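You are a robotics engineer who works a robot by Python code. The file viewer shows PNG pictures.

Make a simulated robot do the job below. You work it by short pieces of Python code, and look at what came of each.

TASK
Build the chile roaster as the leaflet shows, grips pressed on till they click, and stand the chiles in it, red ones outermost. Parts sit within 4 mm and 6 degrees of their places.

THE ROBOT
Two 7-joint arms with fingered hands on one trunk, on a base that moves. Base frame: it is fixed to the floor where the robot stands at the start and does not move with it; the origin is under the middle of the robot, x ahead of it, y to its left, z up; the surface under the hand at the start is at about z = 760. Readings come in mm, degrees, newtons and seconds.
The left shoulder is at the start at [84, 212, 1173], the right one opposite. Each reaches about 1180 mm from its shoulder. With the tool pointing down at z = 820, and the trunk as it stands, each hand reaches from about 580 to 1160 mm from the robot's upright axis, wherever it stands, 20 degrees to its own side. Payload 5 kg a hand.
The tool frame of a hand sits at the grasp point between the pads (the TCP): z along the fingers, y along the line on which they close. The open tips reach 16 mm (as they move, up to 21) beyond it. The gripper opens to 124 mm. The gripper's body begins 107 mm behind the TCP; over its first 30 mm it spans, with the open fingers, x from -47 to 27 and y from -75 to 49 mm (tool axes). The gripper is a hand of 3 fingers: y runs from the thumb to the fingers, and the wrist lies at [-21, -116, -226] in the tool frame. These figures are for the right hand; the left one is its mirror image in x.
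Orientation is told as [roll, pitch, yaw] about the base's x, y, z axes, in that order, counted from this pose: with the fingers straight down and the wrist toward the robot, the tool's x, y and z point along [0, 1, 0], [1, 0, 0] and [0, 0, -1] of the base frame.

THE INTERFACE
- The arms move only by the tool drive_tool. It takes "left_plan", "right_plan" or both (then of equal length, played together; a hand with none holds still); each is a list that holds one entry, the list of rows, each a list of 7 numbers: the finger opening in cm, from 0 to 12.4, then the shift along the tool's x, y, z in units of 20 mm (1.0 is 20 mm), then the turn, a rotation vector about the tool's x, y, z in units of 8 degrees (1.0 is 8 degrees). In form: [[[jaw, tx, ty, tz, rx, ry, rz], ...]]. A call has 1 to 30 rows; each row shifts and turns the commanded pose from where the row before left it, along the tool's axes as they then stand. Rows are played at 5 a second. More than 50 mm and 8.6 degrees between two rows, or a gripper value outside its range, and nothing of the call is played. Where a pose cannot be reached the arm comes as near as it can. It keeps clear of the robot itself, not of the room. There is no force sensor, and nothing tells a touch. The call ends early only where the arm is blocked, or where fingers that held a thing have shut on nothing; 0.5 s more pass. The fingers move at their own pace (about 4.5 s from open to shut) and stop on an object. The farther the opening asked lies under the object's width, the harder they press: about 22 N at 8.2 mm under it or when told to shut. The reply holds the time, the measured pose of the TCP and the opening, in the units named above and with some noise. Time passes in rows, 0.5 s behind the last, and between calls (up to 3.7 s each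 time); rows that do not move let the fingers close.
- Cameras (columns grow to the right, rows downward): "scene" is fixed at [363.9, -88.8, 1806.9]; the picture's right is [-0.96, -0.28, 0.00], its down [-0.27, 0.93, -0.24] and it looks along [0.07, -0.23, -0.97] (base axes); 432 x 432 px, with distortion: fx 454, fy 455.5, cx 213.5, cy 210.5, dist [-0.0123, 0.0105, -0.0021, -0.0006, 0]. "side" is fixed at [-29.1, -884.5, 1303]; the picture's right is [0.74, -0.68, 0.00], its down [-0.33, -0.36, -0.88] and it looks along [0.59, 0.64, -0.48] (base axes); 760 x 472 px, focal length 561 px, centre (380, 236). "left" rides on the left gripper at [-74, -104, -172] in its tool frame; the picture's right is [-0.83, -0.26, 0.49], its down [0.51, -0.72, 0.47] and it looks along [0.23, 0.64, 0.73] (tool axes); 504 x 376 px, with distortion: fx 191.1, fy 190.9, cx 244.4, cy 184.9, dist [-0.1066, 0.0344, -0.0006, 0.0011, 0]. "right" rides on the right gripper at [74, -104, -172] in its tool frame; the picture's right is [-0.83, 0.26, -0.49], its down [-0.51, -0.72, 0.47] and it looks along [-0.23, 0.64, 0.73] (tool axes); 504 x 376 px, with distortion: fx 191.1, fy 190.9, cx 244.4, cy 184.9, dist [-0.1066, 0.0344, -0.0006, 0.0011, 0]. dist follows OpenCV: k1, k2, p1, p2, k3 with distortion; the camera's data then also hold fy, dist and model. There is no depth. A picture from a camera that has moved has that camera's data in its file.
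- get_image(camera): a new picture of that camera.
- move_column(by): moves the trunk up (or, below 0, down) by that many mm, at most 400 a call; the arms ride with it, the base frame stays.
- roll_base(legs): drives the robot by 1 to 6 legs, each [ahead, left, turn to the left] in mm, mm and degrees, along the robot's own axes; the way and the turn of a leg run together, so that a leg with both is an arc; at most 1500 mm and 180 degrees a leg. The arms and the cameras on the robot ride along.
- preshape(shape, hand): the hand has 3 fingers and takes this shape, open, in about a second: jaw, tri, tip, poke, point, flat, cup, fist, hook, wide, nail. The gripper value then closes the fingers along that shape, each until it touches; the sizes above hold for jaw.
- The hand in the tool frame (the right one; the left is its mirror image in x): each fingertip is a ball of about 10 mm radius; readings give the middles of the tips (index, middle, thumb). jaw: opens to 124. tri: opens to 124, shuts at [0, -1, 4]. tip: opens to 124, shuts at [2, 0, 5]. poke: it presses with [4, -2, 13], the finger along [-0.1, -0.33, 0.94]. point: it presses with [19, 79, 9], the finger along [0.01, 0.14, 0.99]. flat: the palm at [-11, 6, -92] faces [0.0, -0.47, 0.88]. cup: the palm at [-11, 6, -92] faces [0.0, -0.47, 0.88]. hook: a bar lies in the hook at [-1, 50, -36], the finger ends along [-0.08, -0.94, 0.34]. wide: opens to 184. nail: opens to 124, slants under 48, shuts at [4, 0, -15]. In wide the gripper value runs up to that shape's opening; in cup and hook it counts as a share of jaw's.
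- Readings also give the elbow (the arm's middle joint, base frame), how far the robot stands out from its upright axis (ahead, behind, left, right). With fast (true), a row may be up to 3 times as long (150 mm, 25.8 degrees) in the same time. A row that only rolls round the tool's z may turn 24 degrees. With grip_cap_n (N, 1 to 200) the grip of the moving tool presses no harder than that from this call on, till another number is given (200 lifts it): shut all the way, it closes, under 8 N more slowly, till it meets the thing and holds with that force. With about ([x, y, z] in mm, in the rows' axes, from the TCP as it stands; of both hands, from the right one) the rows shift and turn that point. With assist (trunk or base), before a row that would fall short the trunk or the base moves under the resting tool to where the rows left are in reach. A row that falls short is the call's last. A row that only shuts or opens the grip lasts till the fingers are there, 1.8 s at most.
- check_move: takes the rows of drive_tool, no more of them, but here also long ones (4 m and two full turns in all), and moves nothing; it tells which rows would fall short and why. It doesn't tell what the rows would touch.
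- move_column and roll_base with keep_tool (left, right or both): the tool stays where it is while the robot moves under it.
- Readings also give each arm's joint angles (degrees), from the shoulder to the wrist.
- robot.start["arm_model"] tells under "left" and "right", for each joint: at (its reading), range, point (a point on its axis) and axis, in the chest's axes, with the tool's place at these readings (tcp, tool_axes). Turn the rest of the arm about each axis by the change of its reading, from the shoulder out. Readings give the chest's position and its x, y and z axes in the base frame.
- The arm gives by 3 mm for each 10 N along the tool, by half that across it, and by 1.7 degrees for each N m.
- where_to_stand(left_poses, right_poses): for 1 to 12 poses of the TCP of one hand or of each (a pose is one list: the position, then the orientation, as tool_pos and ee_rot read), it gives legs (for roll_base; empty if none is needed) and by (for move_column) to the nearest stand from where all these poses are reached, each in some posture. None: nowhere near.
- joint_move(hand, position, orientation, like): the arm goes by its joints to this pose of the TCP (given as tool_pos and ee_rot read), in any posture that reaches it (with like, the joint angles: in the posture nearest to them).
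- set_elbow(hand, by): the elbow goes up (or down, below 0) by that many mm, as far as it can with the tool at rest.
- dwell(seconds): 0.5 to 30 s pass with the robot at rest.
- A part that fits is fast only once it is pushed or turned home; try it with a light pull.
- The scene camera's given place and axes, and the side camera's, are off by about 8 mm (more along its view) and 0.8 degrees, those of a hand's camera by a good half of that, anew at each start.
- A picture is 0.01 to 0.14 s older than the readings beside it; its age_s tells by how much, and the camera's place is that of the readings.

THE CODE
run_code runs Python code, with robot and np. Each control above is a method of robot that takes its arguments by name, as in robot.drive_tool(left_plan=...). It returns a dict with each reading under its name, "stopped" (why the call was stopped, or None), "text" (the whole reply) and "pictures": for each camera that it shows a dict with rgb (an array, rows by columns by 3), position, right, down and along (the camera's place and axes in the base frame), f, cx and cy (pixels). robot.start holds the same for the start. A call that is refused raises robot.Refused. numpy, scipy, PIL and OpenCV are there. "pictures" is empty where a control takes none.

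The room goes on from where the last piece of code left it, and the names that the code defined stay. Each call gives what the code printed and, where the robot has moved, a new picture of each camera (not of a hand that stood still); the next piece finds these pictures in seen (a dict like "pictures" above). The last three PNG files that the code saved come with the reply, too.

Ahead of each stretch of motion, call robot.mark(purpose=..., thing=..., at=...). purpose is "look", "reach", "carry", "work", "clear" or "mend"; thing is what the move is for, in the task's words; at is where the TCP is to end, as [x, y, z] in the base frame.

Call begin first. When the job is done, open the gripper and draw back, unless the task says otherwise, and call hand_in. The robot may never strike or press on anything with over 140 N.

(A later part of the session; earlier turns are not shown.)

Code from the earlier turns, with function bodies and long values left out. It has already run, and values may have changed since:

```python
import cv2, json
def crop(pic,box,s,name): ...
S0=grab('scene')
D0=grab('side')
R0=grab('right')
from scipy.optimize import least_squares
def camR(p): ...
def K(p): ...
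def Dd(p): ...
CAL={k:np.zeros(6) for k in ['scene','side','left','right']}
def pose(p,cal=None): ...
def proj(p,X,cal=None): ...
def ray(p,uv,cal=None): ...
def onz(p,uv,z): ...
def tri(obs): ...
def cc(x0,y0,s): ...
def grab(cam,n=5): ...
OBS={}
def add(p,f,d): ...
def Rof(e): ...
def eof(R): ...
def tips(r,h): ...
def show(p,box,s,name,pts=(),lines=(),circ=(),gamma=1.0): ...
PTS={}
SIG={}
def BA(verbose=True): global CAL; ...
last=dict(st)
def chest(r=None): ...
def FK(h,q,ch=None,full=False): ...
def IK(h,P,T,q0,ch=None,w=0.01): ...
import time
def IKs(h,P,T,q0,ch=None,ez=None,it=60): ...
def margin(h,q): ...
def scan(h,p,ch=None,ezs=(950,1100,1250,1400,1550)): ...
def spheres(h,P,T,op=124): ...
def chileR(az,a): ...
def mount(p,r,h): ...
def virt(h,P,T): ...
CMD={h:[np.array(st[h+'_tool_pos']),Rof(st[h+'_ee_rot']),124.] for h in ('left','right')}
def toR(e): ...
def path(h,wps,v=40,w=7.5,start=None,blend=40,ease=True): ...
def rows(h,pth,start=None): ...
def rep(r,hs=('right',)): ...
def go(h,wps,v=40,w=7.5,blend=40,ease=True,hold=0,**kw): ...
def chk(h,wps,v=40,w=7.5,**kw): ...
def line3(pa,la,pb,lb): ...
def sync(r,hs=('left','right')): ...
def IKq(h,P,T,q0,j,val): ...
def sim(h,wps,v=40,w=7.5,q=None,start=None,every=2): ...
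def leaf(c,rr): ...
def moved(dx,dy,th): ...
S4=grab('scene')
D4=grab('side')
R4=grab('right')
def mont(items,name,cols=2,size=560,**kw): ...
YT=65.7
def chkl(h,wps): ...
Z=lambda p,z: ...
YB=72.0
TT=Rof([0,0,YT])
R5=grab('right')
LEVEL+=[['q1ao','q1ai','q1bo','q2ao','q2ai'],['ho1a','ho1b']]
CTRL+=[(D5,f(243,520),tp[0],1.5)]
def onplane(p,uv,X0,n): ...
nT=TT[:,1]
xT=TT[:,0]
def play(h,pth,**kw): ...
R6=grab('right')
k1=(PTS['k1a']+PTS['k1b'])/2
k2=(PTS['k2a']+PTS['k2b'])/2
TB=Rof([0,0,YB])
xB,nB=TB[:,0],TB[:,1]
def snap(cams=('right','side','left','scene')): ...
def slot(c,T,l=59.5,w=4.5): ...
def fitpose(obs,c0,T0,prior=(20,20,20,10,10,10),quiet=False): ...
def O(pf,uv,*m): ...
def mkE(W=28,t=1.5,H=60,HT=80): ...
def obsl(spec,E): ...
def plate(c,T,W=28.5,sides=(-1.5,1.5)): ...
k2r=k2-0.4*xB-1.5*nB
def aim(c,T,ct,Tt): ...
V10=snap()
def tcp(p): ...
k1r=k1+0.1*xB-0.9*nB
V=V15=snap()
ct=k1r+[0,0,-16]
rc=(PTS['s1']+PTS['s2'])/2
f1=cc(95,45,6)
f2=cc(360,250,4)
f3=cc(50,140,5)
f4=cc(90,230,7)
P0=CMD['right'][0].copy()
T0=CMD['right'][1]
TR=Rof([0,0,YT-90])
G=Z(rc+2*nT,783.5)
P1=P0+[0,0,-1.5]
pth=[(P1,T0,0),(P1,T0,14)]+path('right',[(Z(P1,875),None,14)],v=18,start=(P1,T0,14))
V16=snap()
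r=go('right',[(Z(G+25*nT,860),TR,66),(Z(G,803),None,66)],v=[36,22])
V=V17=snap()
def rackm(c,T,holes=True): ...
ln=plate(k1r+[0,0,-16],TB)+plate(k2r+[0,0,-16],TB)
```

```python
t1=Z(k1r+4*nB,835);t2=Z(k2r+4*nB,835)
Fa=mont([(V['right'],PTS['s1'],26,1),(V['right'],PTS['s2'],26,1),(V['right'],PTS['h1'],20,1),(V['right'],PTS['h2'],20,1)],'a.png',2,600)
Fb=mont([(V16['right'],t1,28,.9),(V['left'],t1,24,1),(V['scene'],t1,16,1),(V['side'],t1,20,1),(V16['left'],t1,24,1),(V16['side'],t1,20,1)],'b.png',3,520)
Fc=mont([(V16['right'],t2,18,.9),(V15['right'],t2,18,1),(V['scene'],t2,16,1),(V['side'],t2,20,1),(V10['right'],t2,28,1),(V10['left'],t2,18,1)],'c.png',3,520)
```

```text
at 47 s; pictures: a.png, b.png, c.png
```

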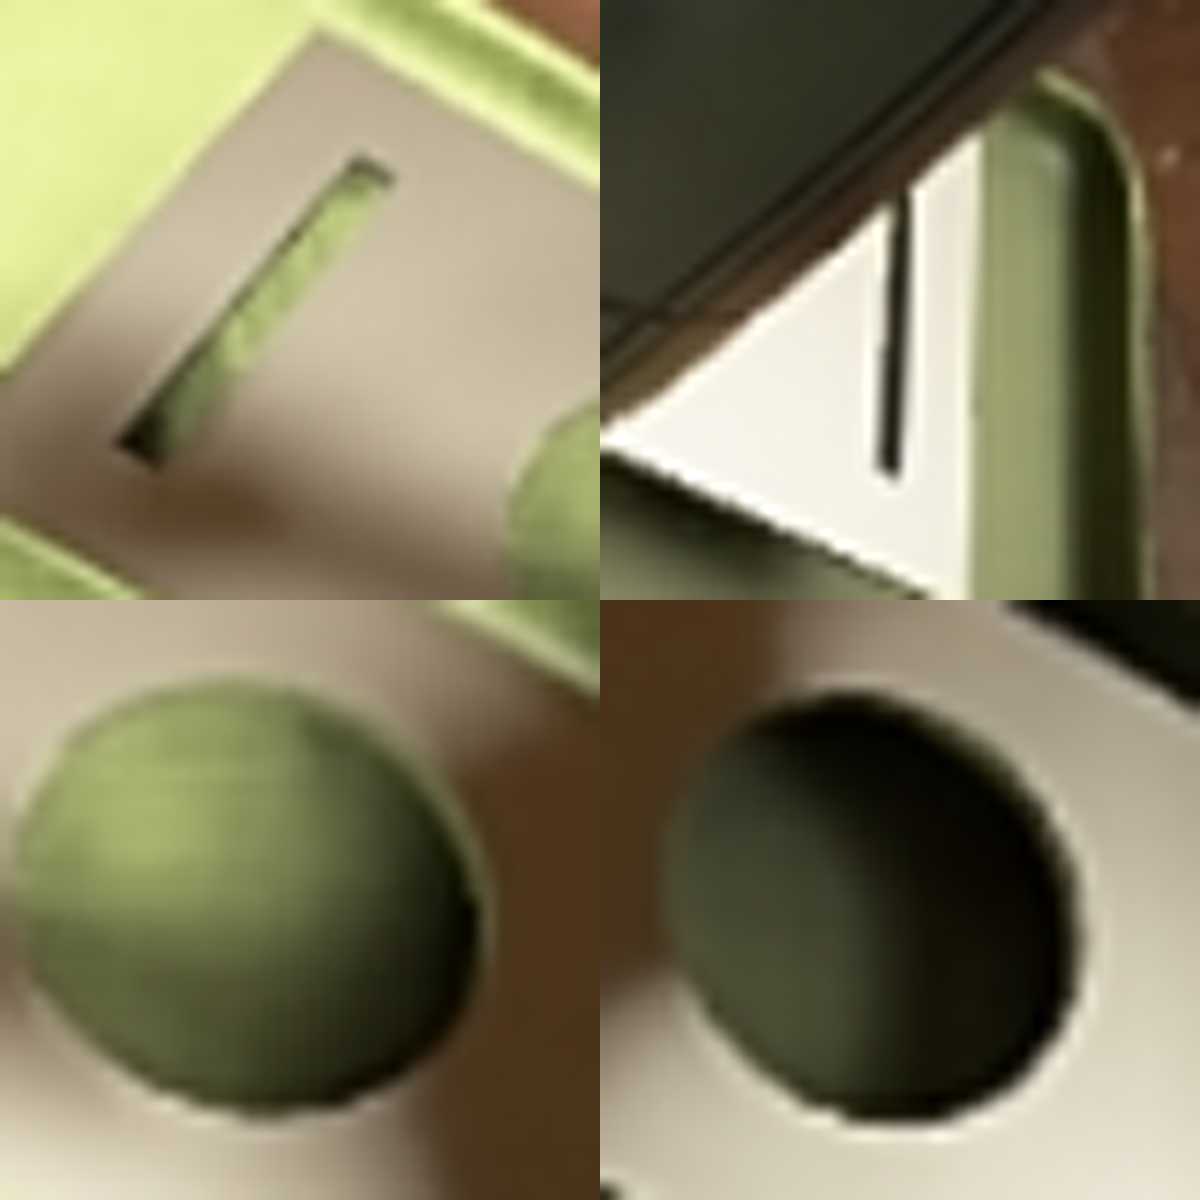

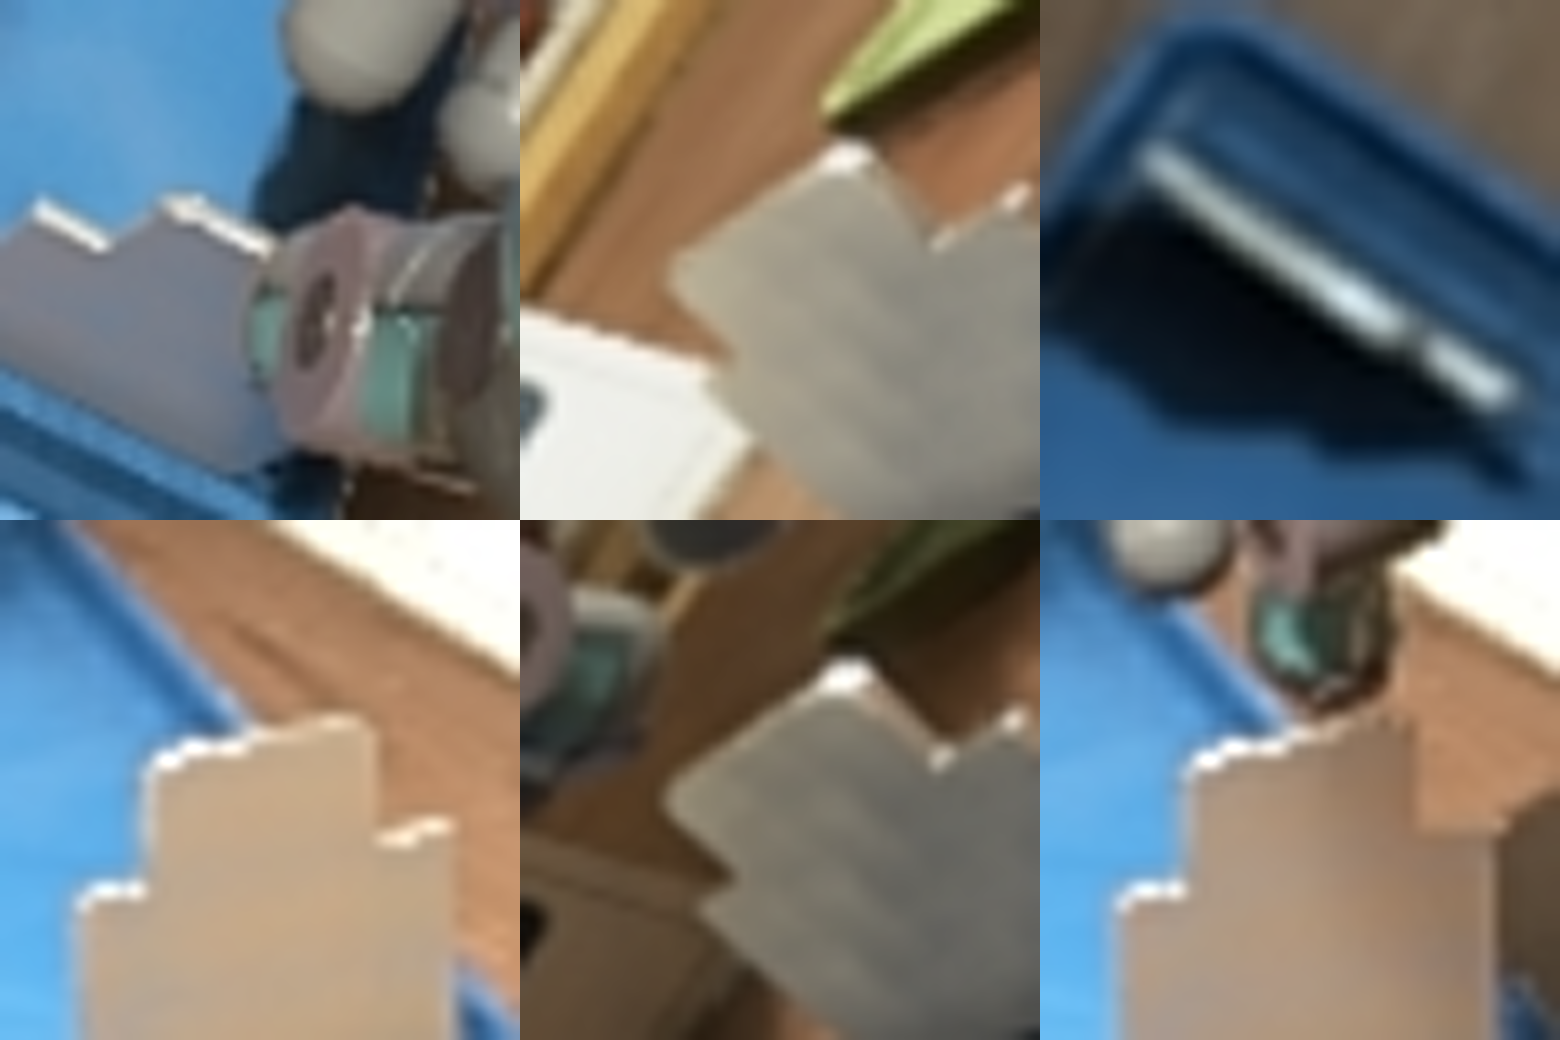

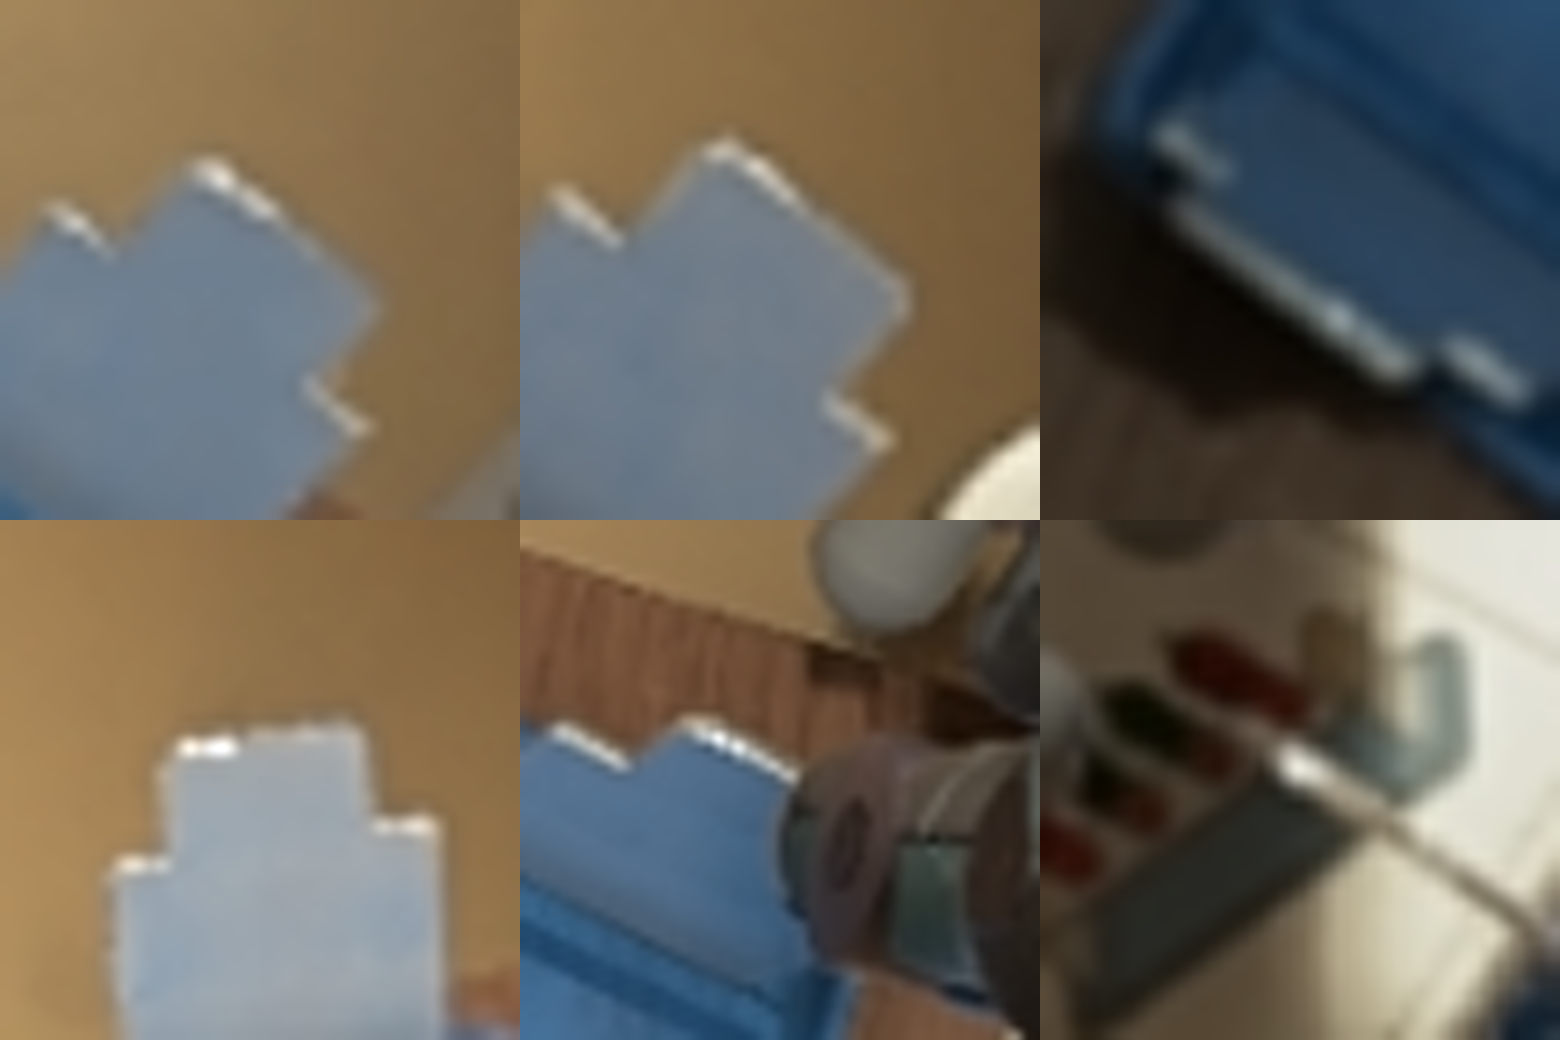

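```python
def addp(pf,pre,d): add(*pf,{pre+k:v for k,v in d.items()})
addp(Fb[0],'u1',dict(ao=(33,205),ai=(112,250),ta=(178,203)))
addp(Fb[4],'u1',dict(ao=(1020,712),ai=(936,765),ta=(846,675),tb=(672,795),bo=(700,908)))
addp(Fb[2],'u1',dict(ao=(1515,403),ta=(1395,333)))
addp(Fb[3],'u1',dict(ao=(76,903),ai=(150,890),ta=(160,760),tb=(365,720),bi=(378,842),bo=(452,823)))
addp(Fc[0],'u2',dict(ao=(50,205),ai=(118,256),ta=(203,167),tb=(376,303),bi=(305,383),bo=(370,435)))
addp(Fc[1],'u2',dict(ao=(553,190),ai=(625,246),ta=(715,147),tb=(905,297),bi=(822,397),bo=(892,446)))
addp(Fc[2],'u2',dict(ao=(1527,398),ai=(1445,343),ta=(1408,375),tb=(1175,210),bo=(1155,125)))
addp(Fc[3],'u2',dict(ao=(110,872),ai=(170,863),ta=(170,753),tb=(355,723),bi=(372,830),bo=(438,820)))
addp(Fc[4],'u2',dict(ao=(552,727),ai=(632,770),ta=(693,723)))
addp(Fc[5],'u2',dict(ta=(1300,765)))
add(*Fa[0],dict(rB=(322,28),s1=(262,304)));add(*Fa[2],dict(h1=(260,893)));add(*Fa[3],dict(h2=(880,906)))
add(V['right'],cc(90,130,5),dict(rA=(116,312),rC=(1163,834),st2=(206,597),st3=(464,716),st4=(697,820)))
SIG.update({k:.5 for k in OBS if k[0]=='u'})
def pose(p,cal=None):
    c=(cal or CAL)[p['cam']]+p.get('off',0)
    if '_R' not in p or p.get('_k') is not p['right']: p['_R']=camR(p);p['_k']=p['right']
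    R=p['_R']; return np.array(p['position'])+R@c[:3], R@cv2.Rodrigues(np.radians(c[3:]))[0]
def BA(verbose=True):
    names=[k for k in OBS if len(OBS[k])>1]; cams=list(CAL)
    pri={'scene':[5,5,9,.5,.5,.5],'side':[5,5,9,.5,.5,.5],'left':[3,3,4,.3,.3,.3],'right':[3,3,4,.3,.3,.3]}
    byp={}
    for i,k in enumerate(names):
        for p,uv in OBS[k]: e=byp.setdefault(id(p),[p,[],[],[]]); e[1].append(i); e[2].append(uv); e[3].append(SIG.get(k,.35))
    hp=[e[0] for e in byp.values() if e[0]['cam'] in('left','right')]
    x0=np.concatenate([np.concatenate([CAL[c] for c in cams])]+[tri(OBS[k]) for k in names]+[np.zeros(6*len(hp))]);n=24+3*len(names)
    def un(x):
        for j,p in enumerate(hp): p['off']=x[n+6*j:n+6*j+6].copy()
        return {c:x[6*i:6*i+6] for i,c in enumerate(cams)}, x[24:n].reshape(-1,3)
    def res(x):
        cal,X=un(x); r=[cal[c]/pri[c] for c in cams]+[(x[n:].reshape(-1,6)/[.5,.5,.5,.1,.1,.1]).ravel()]
        for p,ii,uv,sg in byp.values(): r.append(((proj(p,X[ii],cal)-uv)/np.array(sg)[:,None]).ravel())
        for p,uv,Q,s in CTRL: r.append((proj(p,Q,cal)[0]-uv)/s)
        for L in LEVEL:
            z=np.array([X[names.index(k),2] for k in L if k in names])
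            if len(z)>1: r.append((z-z.mean())/.4)
        return np.concatenate(r)
    s=least_squares(res,x0,loss='soft_l1',f_scale=2,max_nfev=15)
    cal,X=un(s.x); CAL.update(cal)
    C=np.sqrt(np.diag(np.linalg.inv(s.jac.T@s.jac)))
    for i,c in enumerate(cams): print(c,CAL[c],'+-',C[6*i:6*i+6])
    print('off rms',s.x[n:].reshape(-1,6).std(0))
    for i,k in enumerate(names):
        PTS[k]=X[i]
        if verbose is True or (verbose and any(k.startswith(v) for v in verbose)): print(k,X[i],C[24+3*i:27+3*i].round(1),' '.join(str((proj(p,X[i])[0]-uv).round(1)) for p,uv in OBS[k]))
t0=time.time();BA(['u','r','h','s','k','g']);print(time.time()-t0)
k1=(PTS['k1a']+PTS['k1b'])/2;k2=(PTS['k2a']+PTS['k2b'])/2;kc=(k1+k2)/2;print(kc)
for k in PTS:
    if k[0]=='u' or k[:2] in('k1','k2'): print(k,TB.T@(PTS[k]-kc))
rc=(PTS['s1']+PTS['s2'])/2;print(rc)
for uv in [(112,445),(155,472),(358,150),(400,178)]: print(TT.T@(onz(Fa[0][0],Fa[0][1](*uv),rc[2])-rc))
print(TT.T@(onz(Fa[1][0],Fa[1][1](886,474),rc[2])-rc))
for uv in [(660,880),(1090,930),(850,688),(900,1128)]: print(np.linalg.norm(onz(Fa[3][0],Fa[3][1](*uv),rc[2])-PTS['h2']))
```

```text
scene [-4.75 -3.26  1.49 -0.06  0.4   0.56] +- [3.55 3.38 1.62 0.17 0.2  0.09]
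side [ 2.11  1.7   1.47  0.37  0.32 -0.27] +- [1.72 2.07 1.71 0.12 0.1  0.13]
left [-3.76  1.18  0.09  0.23 -0.1  -0.04] +- [1.47 1.71 1.35 0.16 0.22 0.13]
right [-0.59 -2.74  5.37 -0.18  0.24 -0.14] +- [0.77 0.8  0.89 0.13 0.11 0.1 ]
off rms [0.13 0.16 0.11 0.05 0.04 0.03]
rA [ 638.1  -405.15  781.04] [0.7 0.6 1.1] [ 0.2 -0.1] [-0.1 -0.1] [-0.   0.2] [-0.4 -0.4] [ 0.2 -0.1]
rB [ 689.73 -428.53  781.12] [0.8 0.7 1.1] [ 0.1 -0.9] [ 0.2 -0. ] [-0.4  0. ] [ 0.4 -0.3] [-0.3  0.2]
rC [ 526.41 -650.28  781.04] [0.7 0.6 1.1] [-0.3  0.3] [ 0.3 -0.4] [-0.2  0.1] [0.1 0.3] [-0.2  0.4]
rD [ 579.11 -673.66  781.11] [0.9 0.7 1.1] [0.  0.3] [ 0.2 -0.2] [-0.2  0.1]
h1 [ 640.17 -468.39  781.03] [0.7 0.6 1.1] [0.1 0.1] [ 0.  -0.1] [ 0.1 -0.2] [0.2 0.2] [-0.  0.]
h2 [ 618.57 -515.57  781.11] [0.7 0.6 1.1] [0.1 0.3] [ 0.1 -0.1] [0.2 0.1] [0.1 0.2] [-0.1 -0.1]
h3 [ 597.38 -562.79  781.11] [0.7 0.6 1.1] [0.1 0.2] [-0.1  0. ] [0.2 0. ] [ 0.2 -0.1]
h4 [ 576.15 -610.16  781.08] [0.7 0.6 1.1] [-0.   0.3] [-0.2 -0. ] [0.  0.1] [ 0.1 -0. ] [0.2 0.2]
s1 [ 658.37 -428.14  781.28] [0.7 0.6 1.1] [-0.1  0.3] [0.  0.2] [0.1 0.2] [ 0.1 -0. ] [-0. -0.]
s2 [ 557.83 -650.25  781.16] [0.7 0.6 1.1] [0.1 0.3] [-0.2 -0. ] [ 0.2 -0.2] [-0.  -0.2] [-0.   0.3]
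g1a [ 386.29 -588.    785.93] [0.7 0.6 1.1] [-0.1 -0. ] [-0.2 -0.1] [-0.1 -0.3] [-0.1  0.3]
g1b [ 379.29 -603.96  785.82] [0.7 0.6 1.1] [-0.   0.1] [-0.1 -0.2] [0.1 0.3] [0.2 0.1]
g1c [ 427.4  -625.68  786.04] [0.7 0.6 1.1] [ 0.2 -0.6] [-0.2  0.7] [ 0. -0.] [ 0.3 -0.4]
g1d [ 434.37 -609.81  785.95] [0.7 0.6 1.1] [ 0.3 -0.6] [0.1 0.3] [ 0.2 -0.3] [-0.2 -0.6]
g2a [ 463.88 -644.37  785.83] [0.8 0.7 1.1] [0.2 0.2] [ 0.4 -0.4] [-0.3 -0. ]
g2b [ 472.6  -658.92  785.93] [0.8 0.7 1.1] [ 0.3 -0.2] [-0.1  0.2] [ 0.3 -0.1]
g2c [ 518.25 -630.37  785.91] [0.9 0.7 1.1] [-0.2 -0.8] [-0.2  0.2] [ 0.  -0.2]
g2d [ 508.31 -616.71  785.85] [0.9 0.7 1.1] [ 0.2 -0.6] [-0.1  0.1] [ 0.1 -0.2]
st1 [ 606.63 -383.06  781.87] [0.8 0.7 1.1] [-0.1 -0.1] [-0.  -0.2] [-0.1  0.2]
st2 [ 586.26 -428.62  782.01] [0.6 0.5 1.1] [ 0.  -0.1] [-0.1  0.1] [-0.1  0. ] [-0.2  0. ] [ 0.  -0.1]
st3 [ 565.96 -473.9   781.98] [0.6 0.5 1.1] [-0.4 -0.3] [-0.2  0.2] [-0.1 -0.2] [-0.1  0.1] [0. 0.]
st4 [ 545.04 -519.81  781.87] [0.6 0.6 1.1] [-0.3 -0.5] [-0.4  0.2] [-0.5 -0.1] [-0.3 -0.1] [ 0.4 -0.2]
knot [ 609.44 -185.41  757.8 ] [0.9 0.9 1.4] [0.1 0.3] [ 0.2 -0.2] [0.1 0.3]
k1b [ 575.78 -150.23  778.94] [0.8 0.8 1.2] [-0.2  0. ] [ 0.4 -0.4] [0.6 0.2] [ 0.  -0.1] [ 0. -0.] [-0. -0.]
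k1a [ 519.32 -133.48  778.8 ] [0.8 0.9 1.2] [0.1 0.3] [-0.3  0.1] [-0.3  0.2] [-0.1 -0.4] [-0.1  0.5]
k2b [651.02  81.15 778.79] [1.1 1.  1.2] [-0.2  0.1] [-0.   0.3] [-0.  -0.2] [-0.3 -0.3] [-0.2  0.1] [-0.1  0.1]
k2a [594.68  98.66 779.04] [1.1 1.  1.2] [0.3 0.5] [ 0.3 -0. ] [ 0. -0.] [0.2 0.2] [0.3 0.1]
ho1a [ 412.12 -571.2   777.73] [0.7 0.6 1.3] [ 0.1 -0. ] [-0.1  0.1]
ho1b [ 475.51 -599.41  777.62] [0.9 0.6 1.3] [0.2 0.2] [-0.3 -0. ]
u1ao [ 519.69 -130.99  823.34] [0.8 0.8 1.2] [-0.1  0.1] [0.2 0.1] [-0.6 -0.2] [-0.3 -0.3]
u1ai [ 531.7  -134.56  822.83] [0.8 0.8 1.3] [-0.  -0.1] [0.4 0.1] [ 0.4 -0.4]
u1ta [ 532.65 -134.49  841.91] [0.8 0.8 1.2] [0.1 0.2] [-0.3 -0. ] [0.2 0.1] [-0.4  0.3]
u1tb [ 563.79 -143.45  841.53] [1.  1.1 1.2] [-0.1 -0.1] [-0.   0.2]
u1bo [ 575.7  -148.06  822.57] [1.  1.1 1.3] [-0.2 -0.1] [-0.1  0.2]
u2ao [595.61 100.73 822.79] [1.  1.1 1.5] [0.  0.1] [0.  0.1] [ 0.  -0.1] [-0.3 -0.1] [ 0. -0.]
u2ai [607.5   97.29 822.38] [1.  1.1 1.5] [ 0. -0.] [0.  0.1] [ 0.2 -0.1] [ 0.5 -0.1] [-0.2 -0.3]
u2ta [607.73  97.45 841.84] [1.  1.  1.3] [-0.4 -0.2] [ 0.  -0.4] [-0.5 -0.8] [-0.1  0. ] [-0.1  0.1] [-0.1  0.3]
u2tb [640.35  88.79 840.48] [1.2 1.3 1.5] [ 0.2 -0.1] [ 0.2 -0. ] [0.2 0.2] [0.2 0.4]
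u2bi [642.4   90.23 820.62] [5.4 8.  4.8] [0.2 0.2] [ 0.  -0.1] [-0.2  0. ]
u2bo [651.88  83.   822.62] [1.2 1.3 1.5] [0. 0.] [-0.1  0.1] [0. 0.] [-0.  -0.2]
4.069094181060791
[585.2  -25.98 778.89]
k1a [  29.44 -122.6     0.1 ]
k1b [ -29.44 -121.09   -0.05]
k2b [-29.49 122.22   0.1 ]
k2a [ 29.5  121.47  -0.15]
u1ao [  29.85 -120.12  -44.44]
u1ai [  17.32 -119.8   -43.94]
u1ta [  16.44 -119.44  -63.02]
u1tb [ -15.94 -118.34  -62.64]
u1bo [ -28.69 -119.04  -43.68]
u2ao [ 29.25 123.72 -43.9 ]
u2ai [ 16.89 124.13 -43.48]
u2ta [ 16.71 124.35 -62.95]
u2tb [-16.98 126.19 -61.59]
u2bi [-18.5  128.2  -41.73]
u2bo [-29.74 124.25 -43.72]
[ 608.1  -539.2   781.22]
[ 18.46 124.01   0.  ]
[ 18.72 119.84   0.  ]
[-19.27 124.21   0.  ]
[-18.93 119.54   0.  ]
[  18.99 -121.92    0.  ]
17.28413683076546
17.82338846999278
17.56529116736347
16.982317780955622
at 47 s; pictures: none, as the robot has not moved
```

```python
G=Z(rc+2*nT+0.5*xT,783.2)
pth=path('right',[(Z(G,792),None,64),(G+[0,0,1],None,64)],v=7)
pth+=[(G,TR,54),(G,TR,0),(G,TR,0)]
r=play('right',pth)
V=V18=snap()
_=mont([(V['right'],rc+20*nT,125,.8),(V['side'],rc+[0,0,15],45,.8)],'a.png',2,780,lines=rackm(rc,TT,False),circ=[(X,10) for X in tips(r,'right')])
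```

```text
t 49.0 stopped: None chest [-5.1, -57.9, 1294.4]
right [609.1, -537.7, 783.9] [0.2, 0.0, -24.3] open 27.5 q [28.5, 100.7, -55.4, 114.8, 20.1, -42.3, 114.2] elb [270.6, -689.0, 1351.9] tips [[7.7, 13.1, 1.7], [-15.3, 20.9, 3.6], [1.2, -10.2, -1.0]] | err [ 0.63 -0.53  0.7 ]
at 49 s; pictures: scene, right, side, a.png
```

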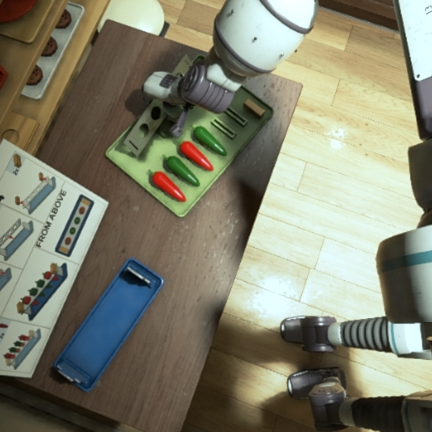

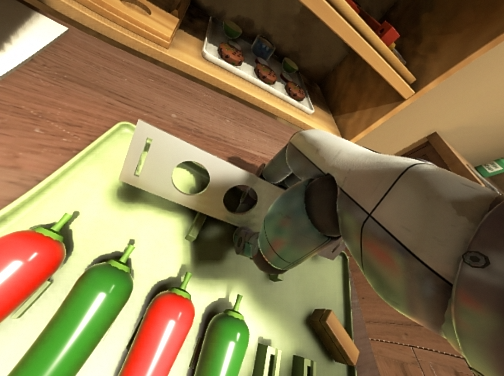

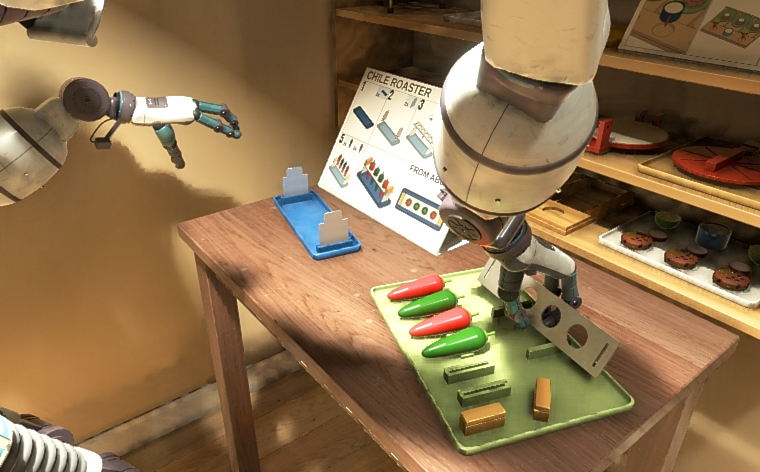

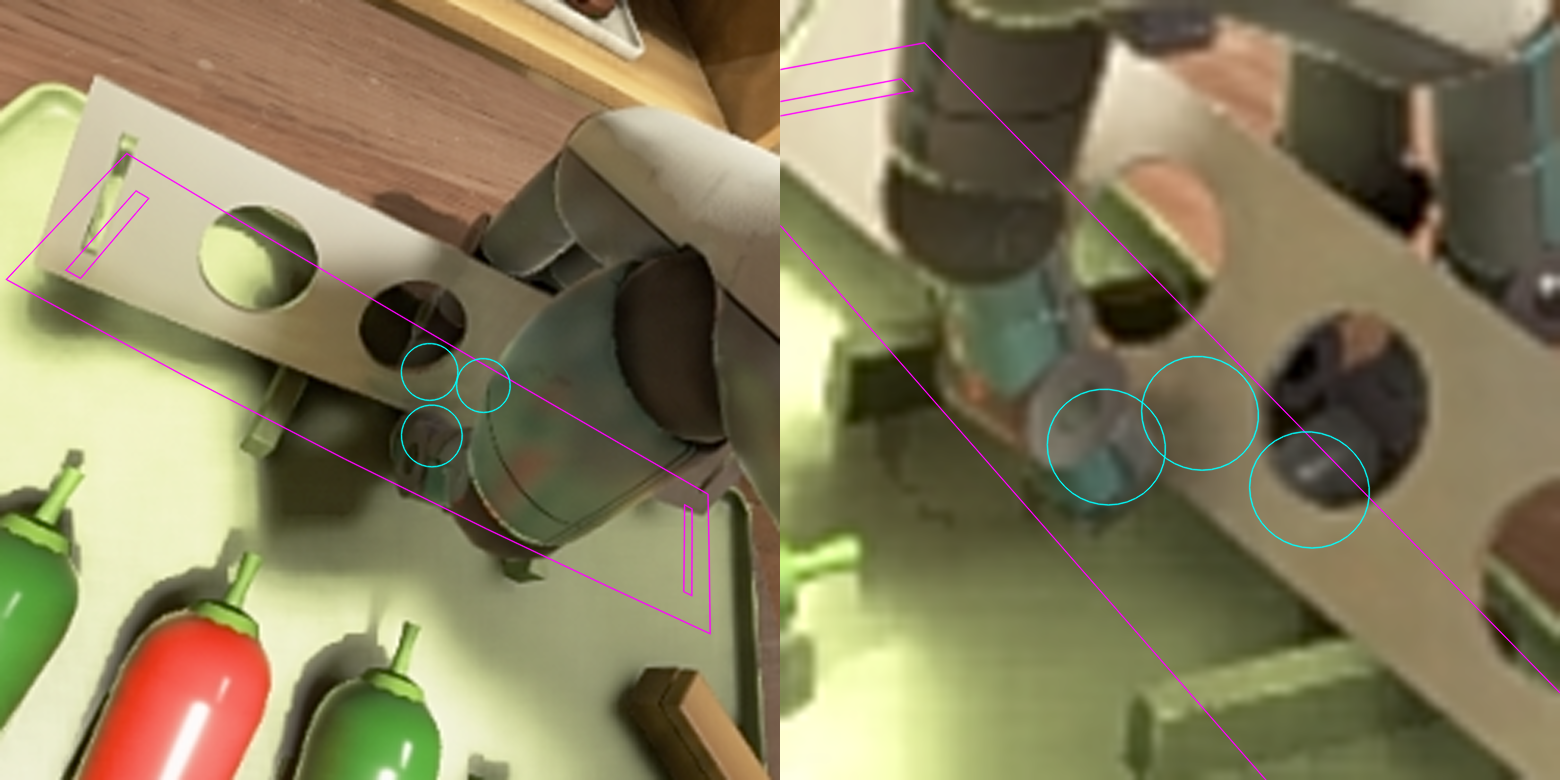

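```python
show(V['right'],(110,105,360,295),6,'a.png',gamma=.8)
show(V['side'],(470,245,630,390),8,'b.png',gamma=.7)
a=V17['side']['rgb'][250:465,360:650].astype(float);b=V18['side']['rgb'][250:465,360:650].astype(float)
d=np.stack([a.mean(2),b.mean(2),b.mean(2)],2).astype(np.uint8);crop(d,(0,0,290,215),4,'c.png')
```

```text
at 49 s; pictures: a.png, b.png, c.png
```

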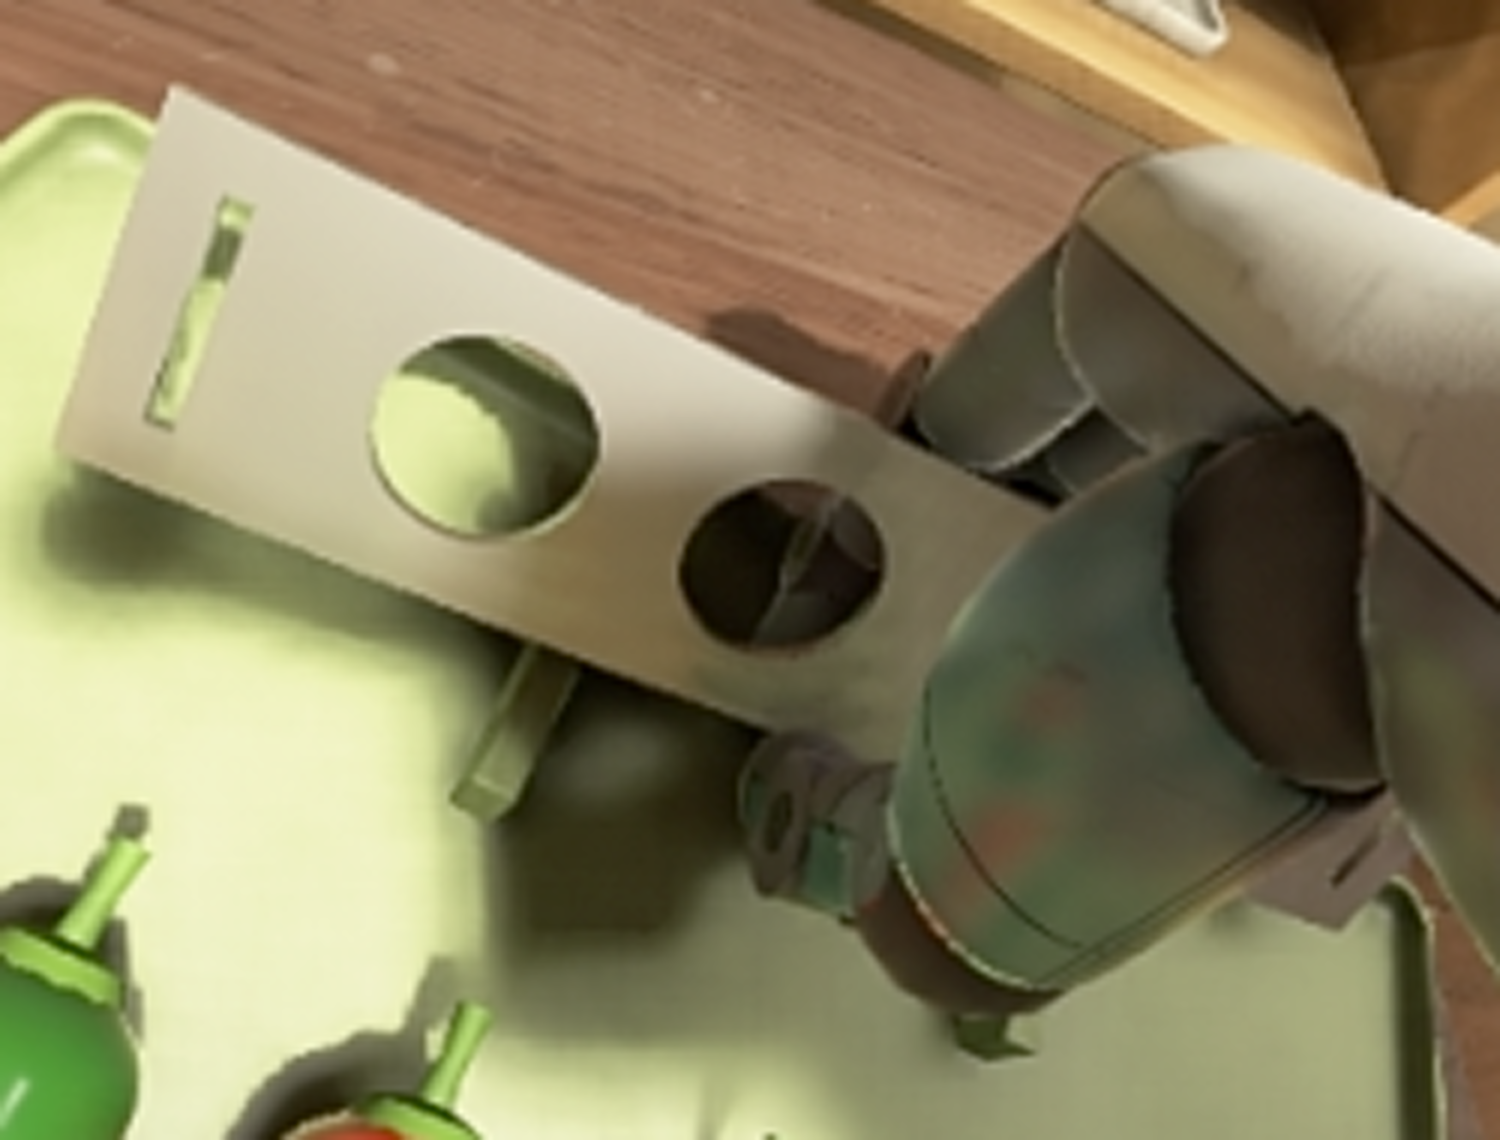

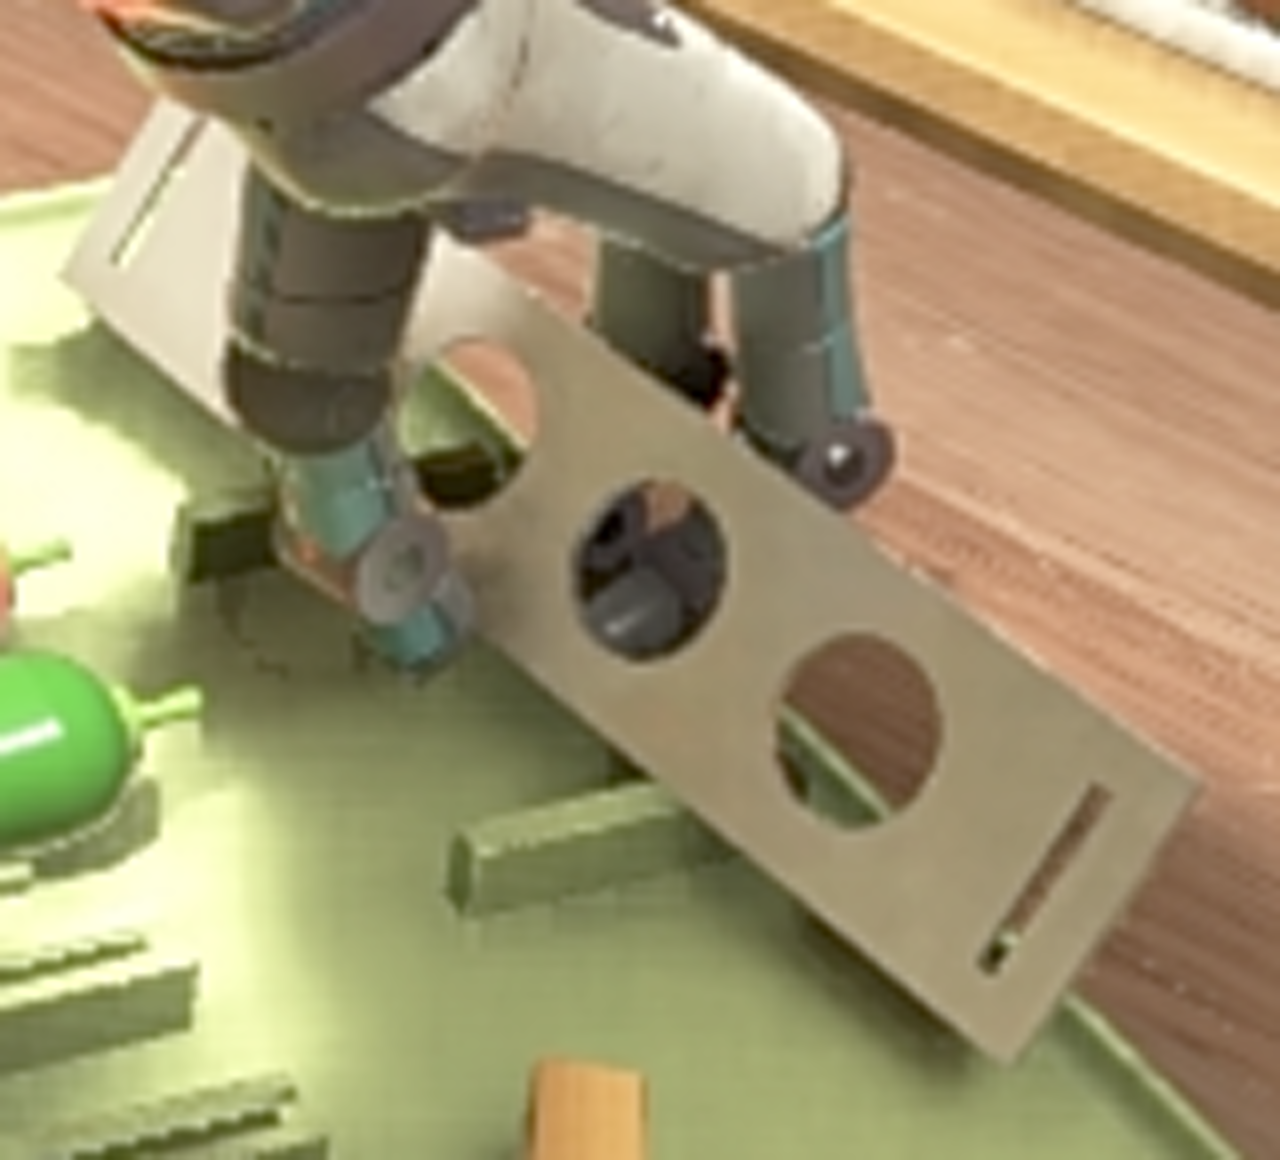

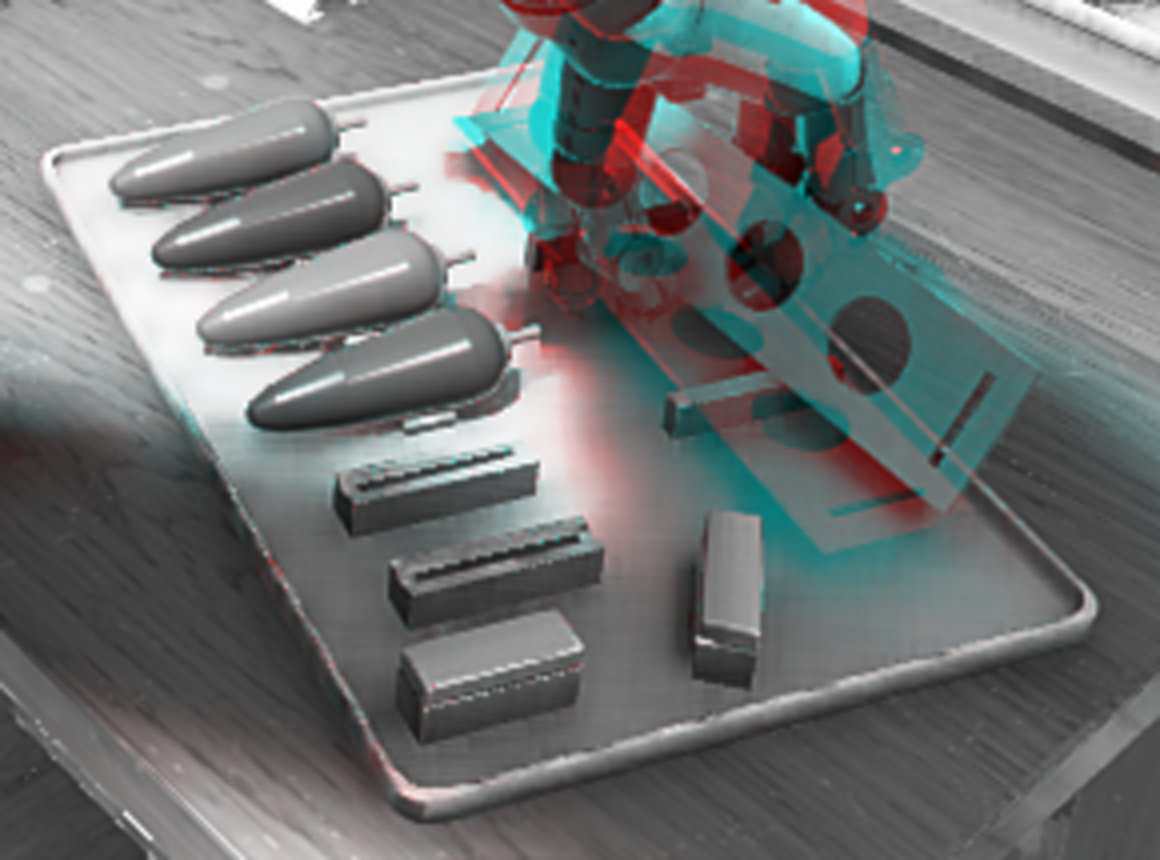

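```python
RM=dict(A=([29,135,0],),B=([-29,135,0],),C=([29,-135,0],),D=([-29,-135,0],),h1=([0,78,0],),h2=([0,26,0],),h3=([0,-26,0],),h4=([0,-78,0],),s1a=([19,122,0],),s1b=([-19,122,0],),s2a=([19,-122,0],),s2b=([-19,-122,0],),
 ea=([29,-135,0],[29,135,0]),eb=([-29,-135,0],[-29,135,0]),e1=([-29,135,0],[29,135,0]),e2=([-29,-135,0],[29,-135,0]))
spec=[((V['right'],cc(110,105,6)),dict(A=[(56,450)],B=[(172,84)],s1a=[(157,424)],s1b=[(239,201)],h1=[(485,440)],h2=[(783,566)],C=[(1338,929)])),
((V['side'],cc(470,245,8)),dict(A=[(60,272)],C=[(1003,1062)],D=[(1203,775)],h3=[(652,570)],h4=[(859,731)],s2a=[(990,970)],s2b=[(1104,785)],s1a=[(114,262)]))]
c,T=fitpose(obsl(spec,RM),rc,TT,prior=(50,50,50,90,90,90))
for k in 'ABCD': print(k,TT.T@(c+T@np.array(RM[k][0])-rc))
print('tips in rack frame',(tips(last,'right')-c)@T)
print('tips in tray frame',(tips(last,'right')-rc)@TT)
f=cc(470,245,8);print('rail',TT.T@(onz(V['side'],f(460,845),778.2)-rc),TT.T@(onz(V['side'],f(185,515),778.2)-rc),TT.T@(onz(D0,cc(460,260,8)(878,640),778.2)-rc))
```

```text
offset [-14.09   2.11 -23.65  -3.94 -59.28  -7.75] +- [0.31 0.2  0.38 0.22 0.8  0.08] 
 res [-0.7 -0.7 -0.6 -0.2 -0.   0.3 -0.  -1.  -0.1 -0.   0.2  0.4  1.1  0.1  0.   1.2  1.3  0.7  0.1  0.5 -0.1  0.1 -0.3 -0.1 -0.4  0.1  0.7 -0.1  0.7  1.1]
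A [ 19.99 133.39   2.23]
B [ -9.21 138.   -47.67]
C [ -18.98 -133.78    0.37]
D [ -48.18 -129.17  -49.53]
tips in rack frame [[ 19.25   7.55  11.83]
 [ 18.85 -16.32  16.71]
 [ 29.19   4.45 -10.17]]
tips in tray frame [[-13.39   9.48  -1.01]
 [-21.19 -13.51   0.97]
 [  9.91   2.97  -3.69]]
rail [ 36.44 -53.09   3.02] [34.89 50.77  3.02] [-35.19 -51.52   3.02]
at 49 s; pictures: none, as the robot has not moved
```

```python
P0=CMD['right'][0].copy();base0=P0-xT*((P0-rc)@xT)
robot.mark(purpose='mend',thing='rack of the chile roaster',at=[float(x) for x in base0+[0,0,2]])
Ty=Rof([0,0,YT-90-8])
pth=path('right',[(base0+29.5*xT+[0,0,1],Ty,0)],v=5.5)
os_=np.linspace(6,65,12)
for i,o in enumerate(os_):
    u=i/11
    pth.append((base0+(41.5-(o/2+10.5))*xT+[0,0,-0.5+2.0*max(0,(u-.7)/.3)],Rof([0,0,YT-90-8*max(0,1-u*1.6)]),o))
pth+=[pth[-1]]*2
r=play('right',pth)
V=V19=snap()
_=mont([(V['right'],rc+20*nT,125,.8),(V['side'],rc+[0,0,15],75,.8)],'a.png',2,780,lines=rackm(rc,TT,False),circ=[(X,10) for X in tips(r,'right')])
```

```text
t 53.7 stopped: None chest [-5.4, -57.7, 1294.4]
right [609.1, -537.7, 785.3] [0.1, -0.1, -24.3] open 64.1 q [28.6, 100.8, -55.2, 114.9, 20.2, -42.3, 114.1] elb [270.7, -688.9, 1346.5] tips [[8.1, 42.5, 5.1], [-15.2, 41.8, 3.6], [0.3, -43.1, 3.1]] | err [-1.19  0.29  0.6 ]
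at 54 s; pictures: scene, right, side, a.png
```

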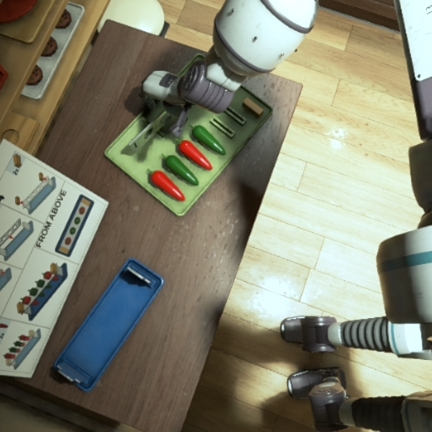

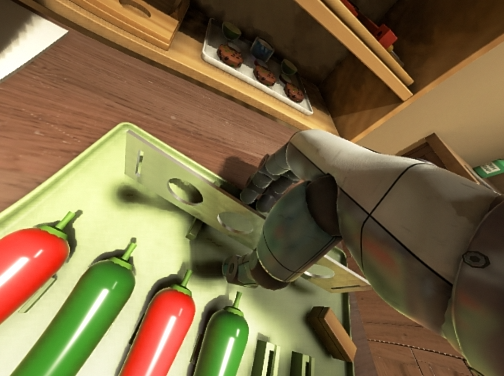

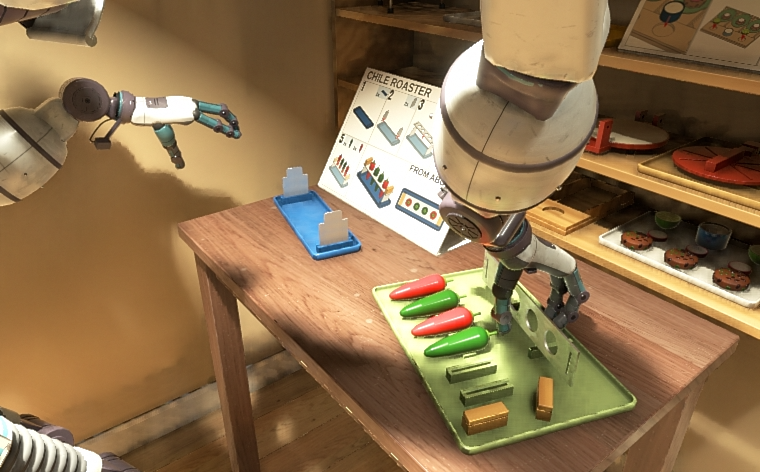

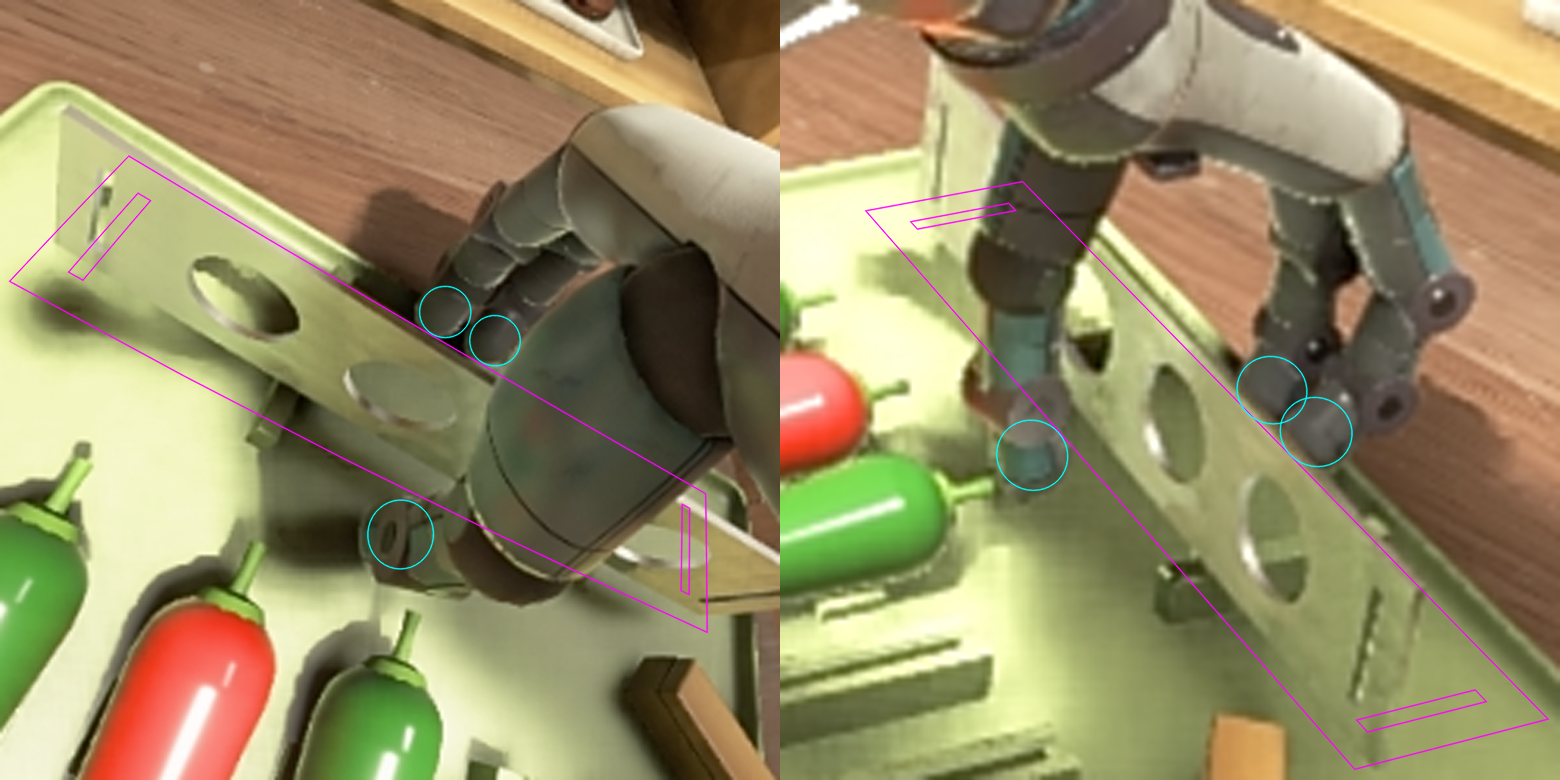

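```python
show(V['right'],(115,115,385,305),5.5,'a.png',gamma=1.3)
show(V['side'],(470,240,630,395),8,'b.png',gamma=1)
show(V['scene'],(115,50,225,170),9,'c.png',gamma=.8)
```

```text
at 54 s; pictures: a.png, b.png, c.png
```

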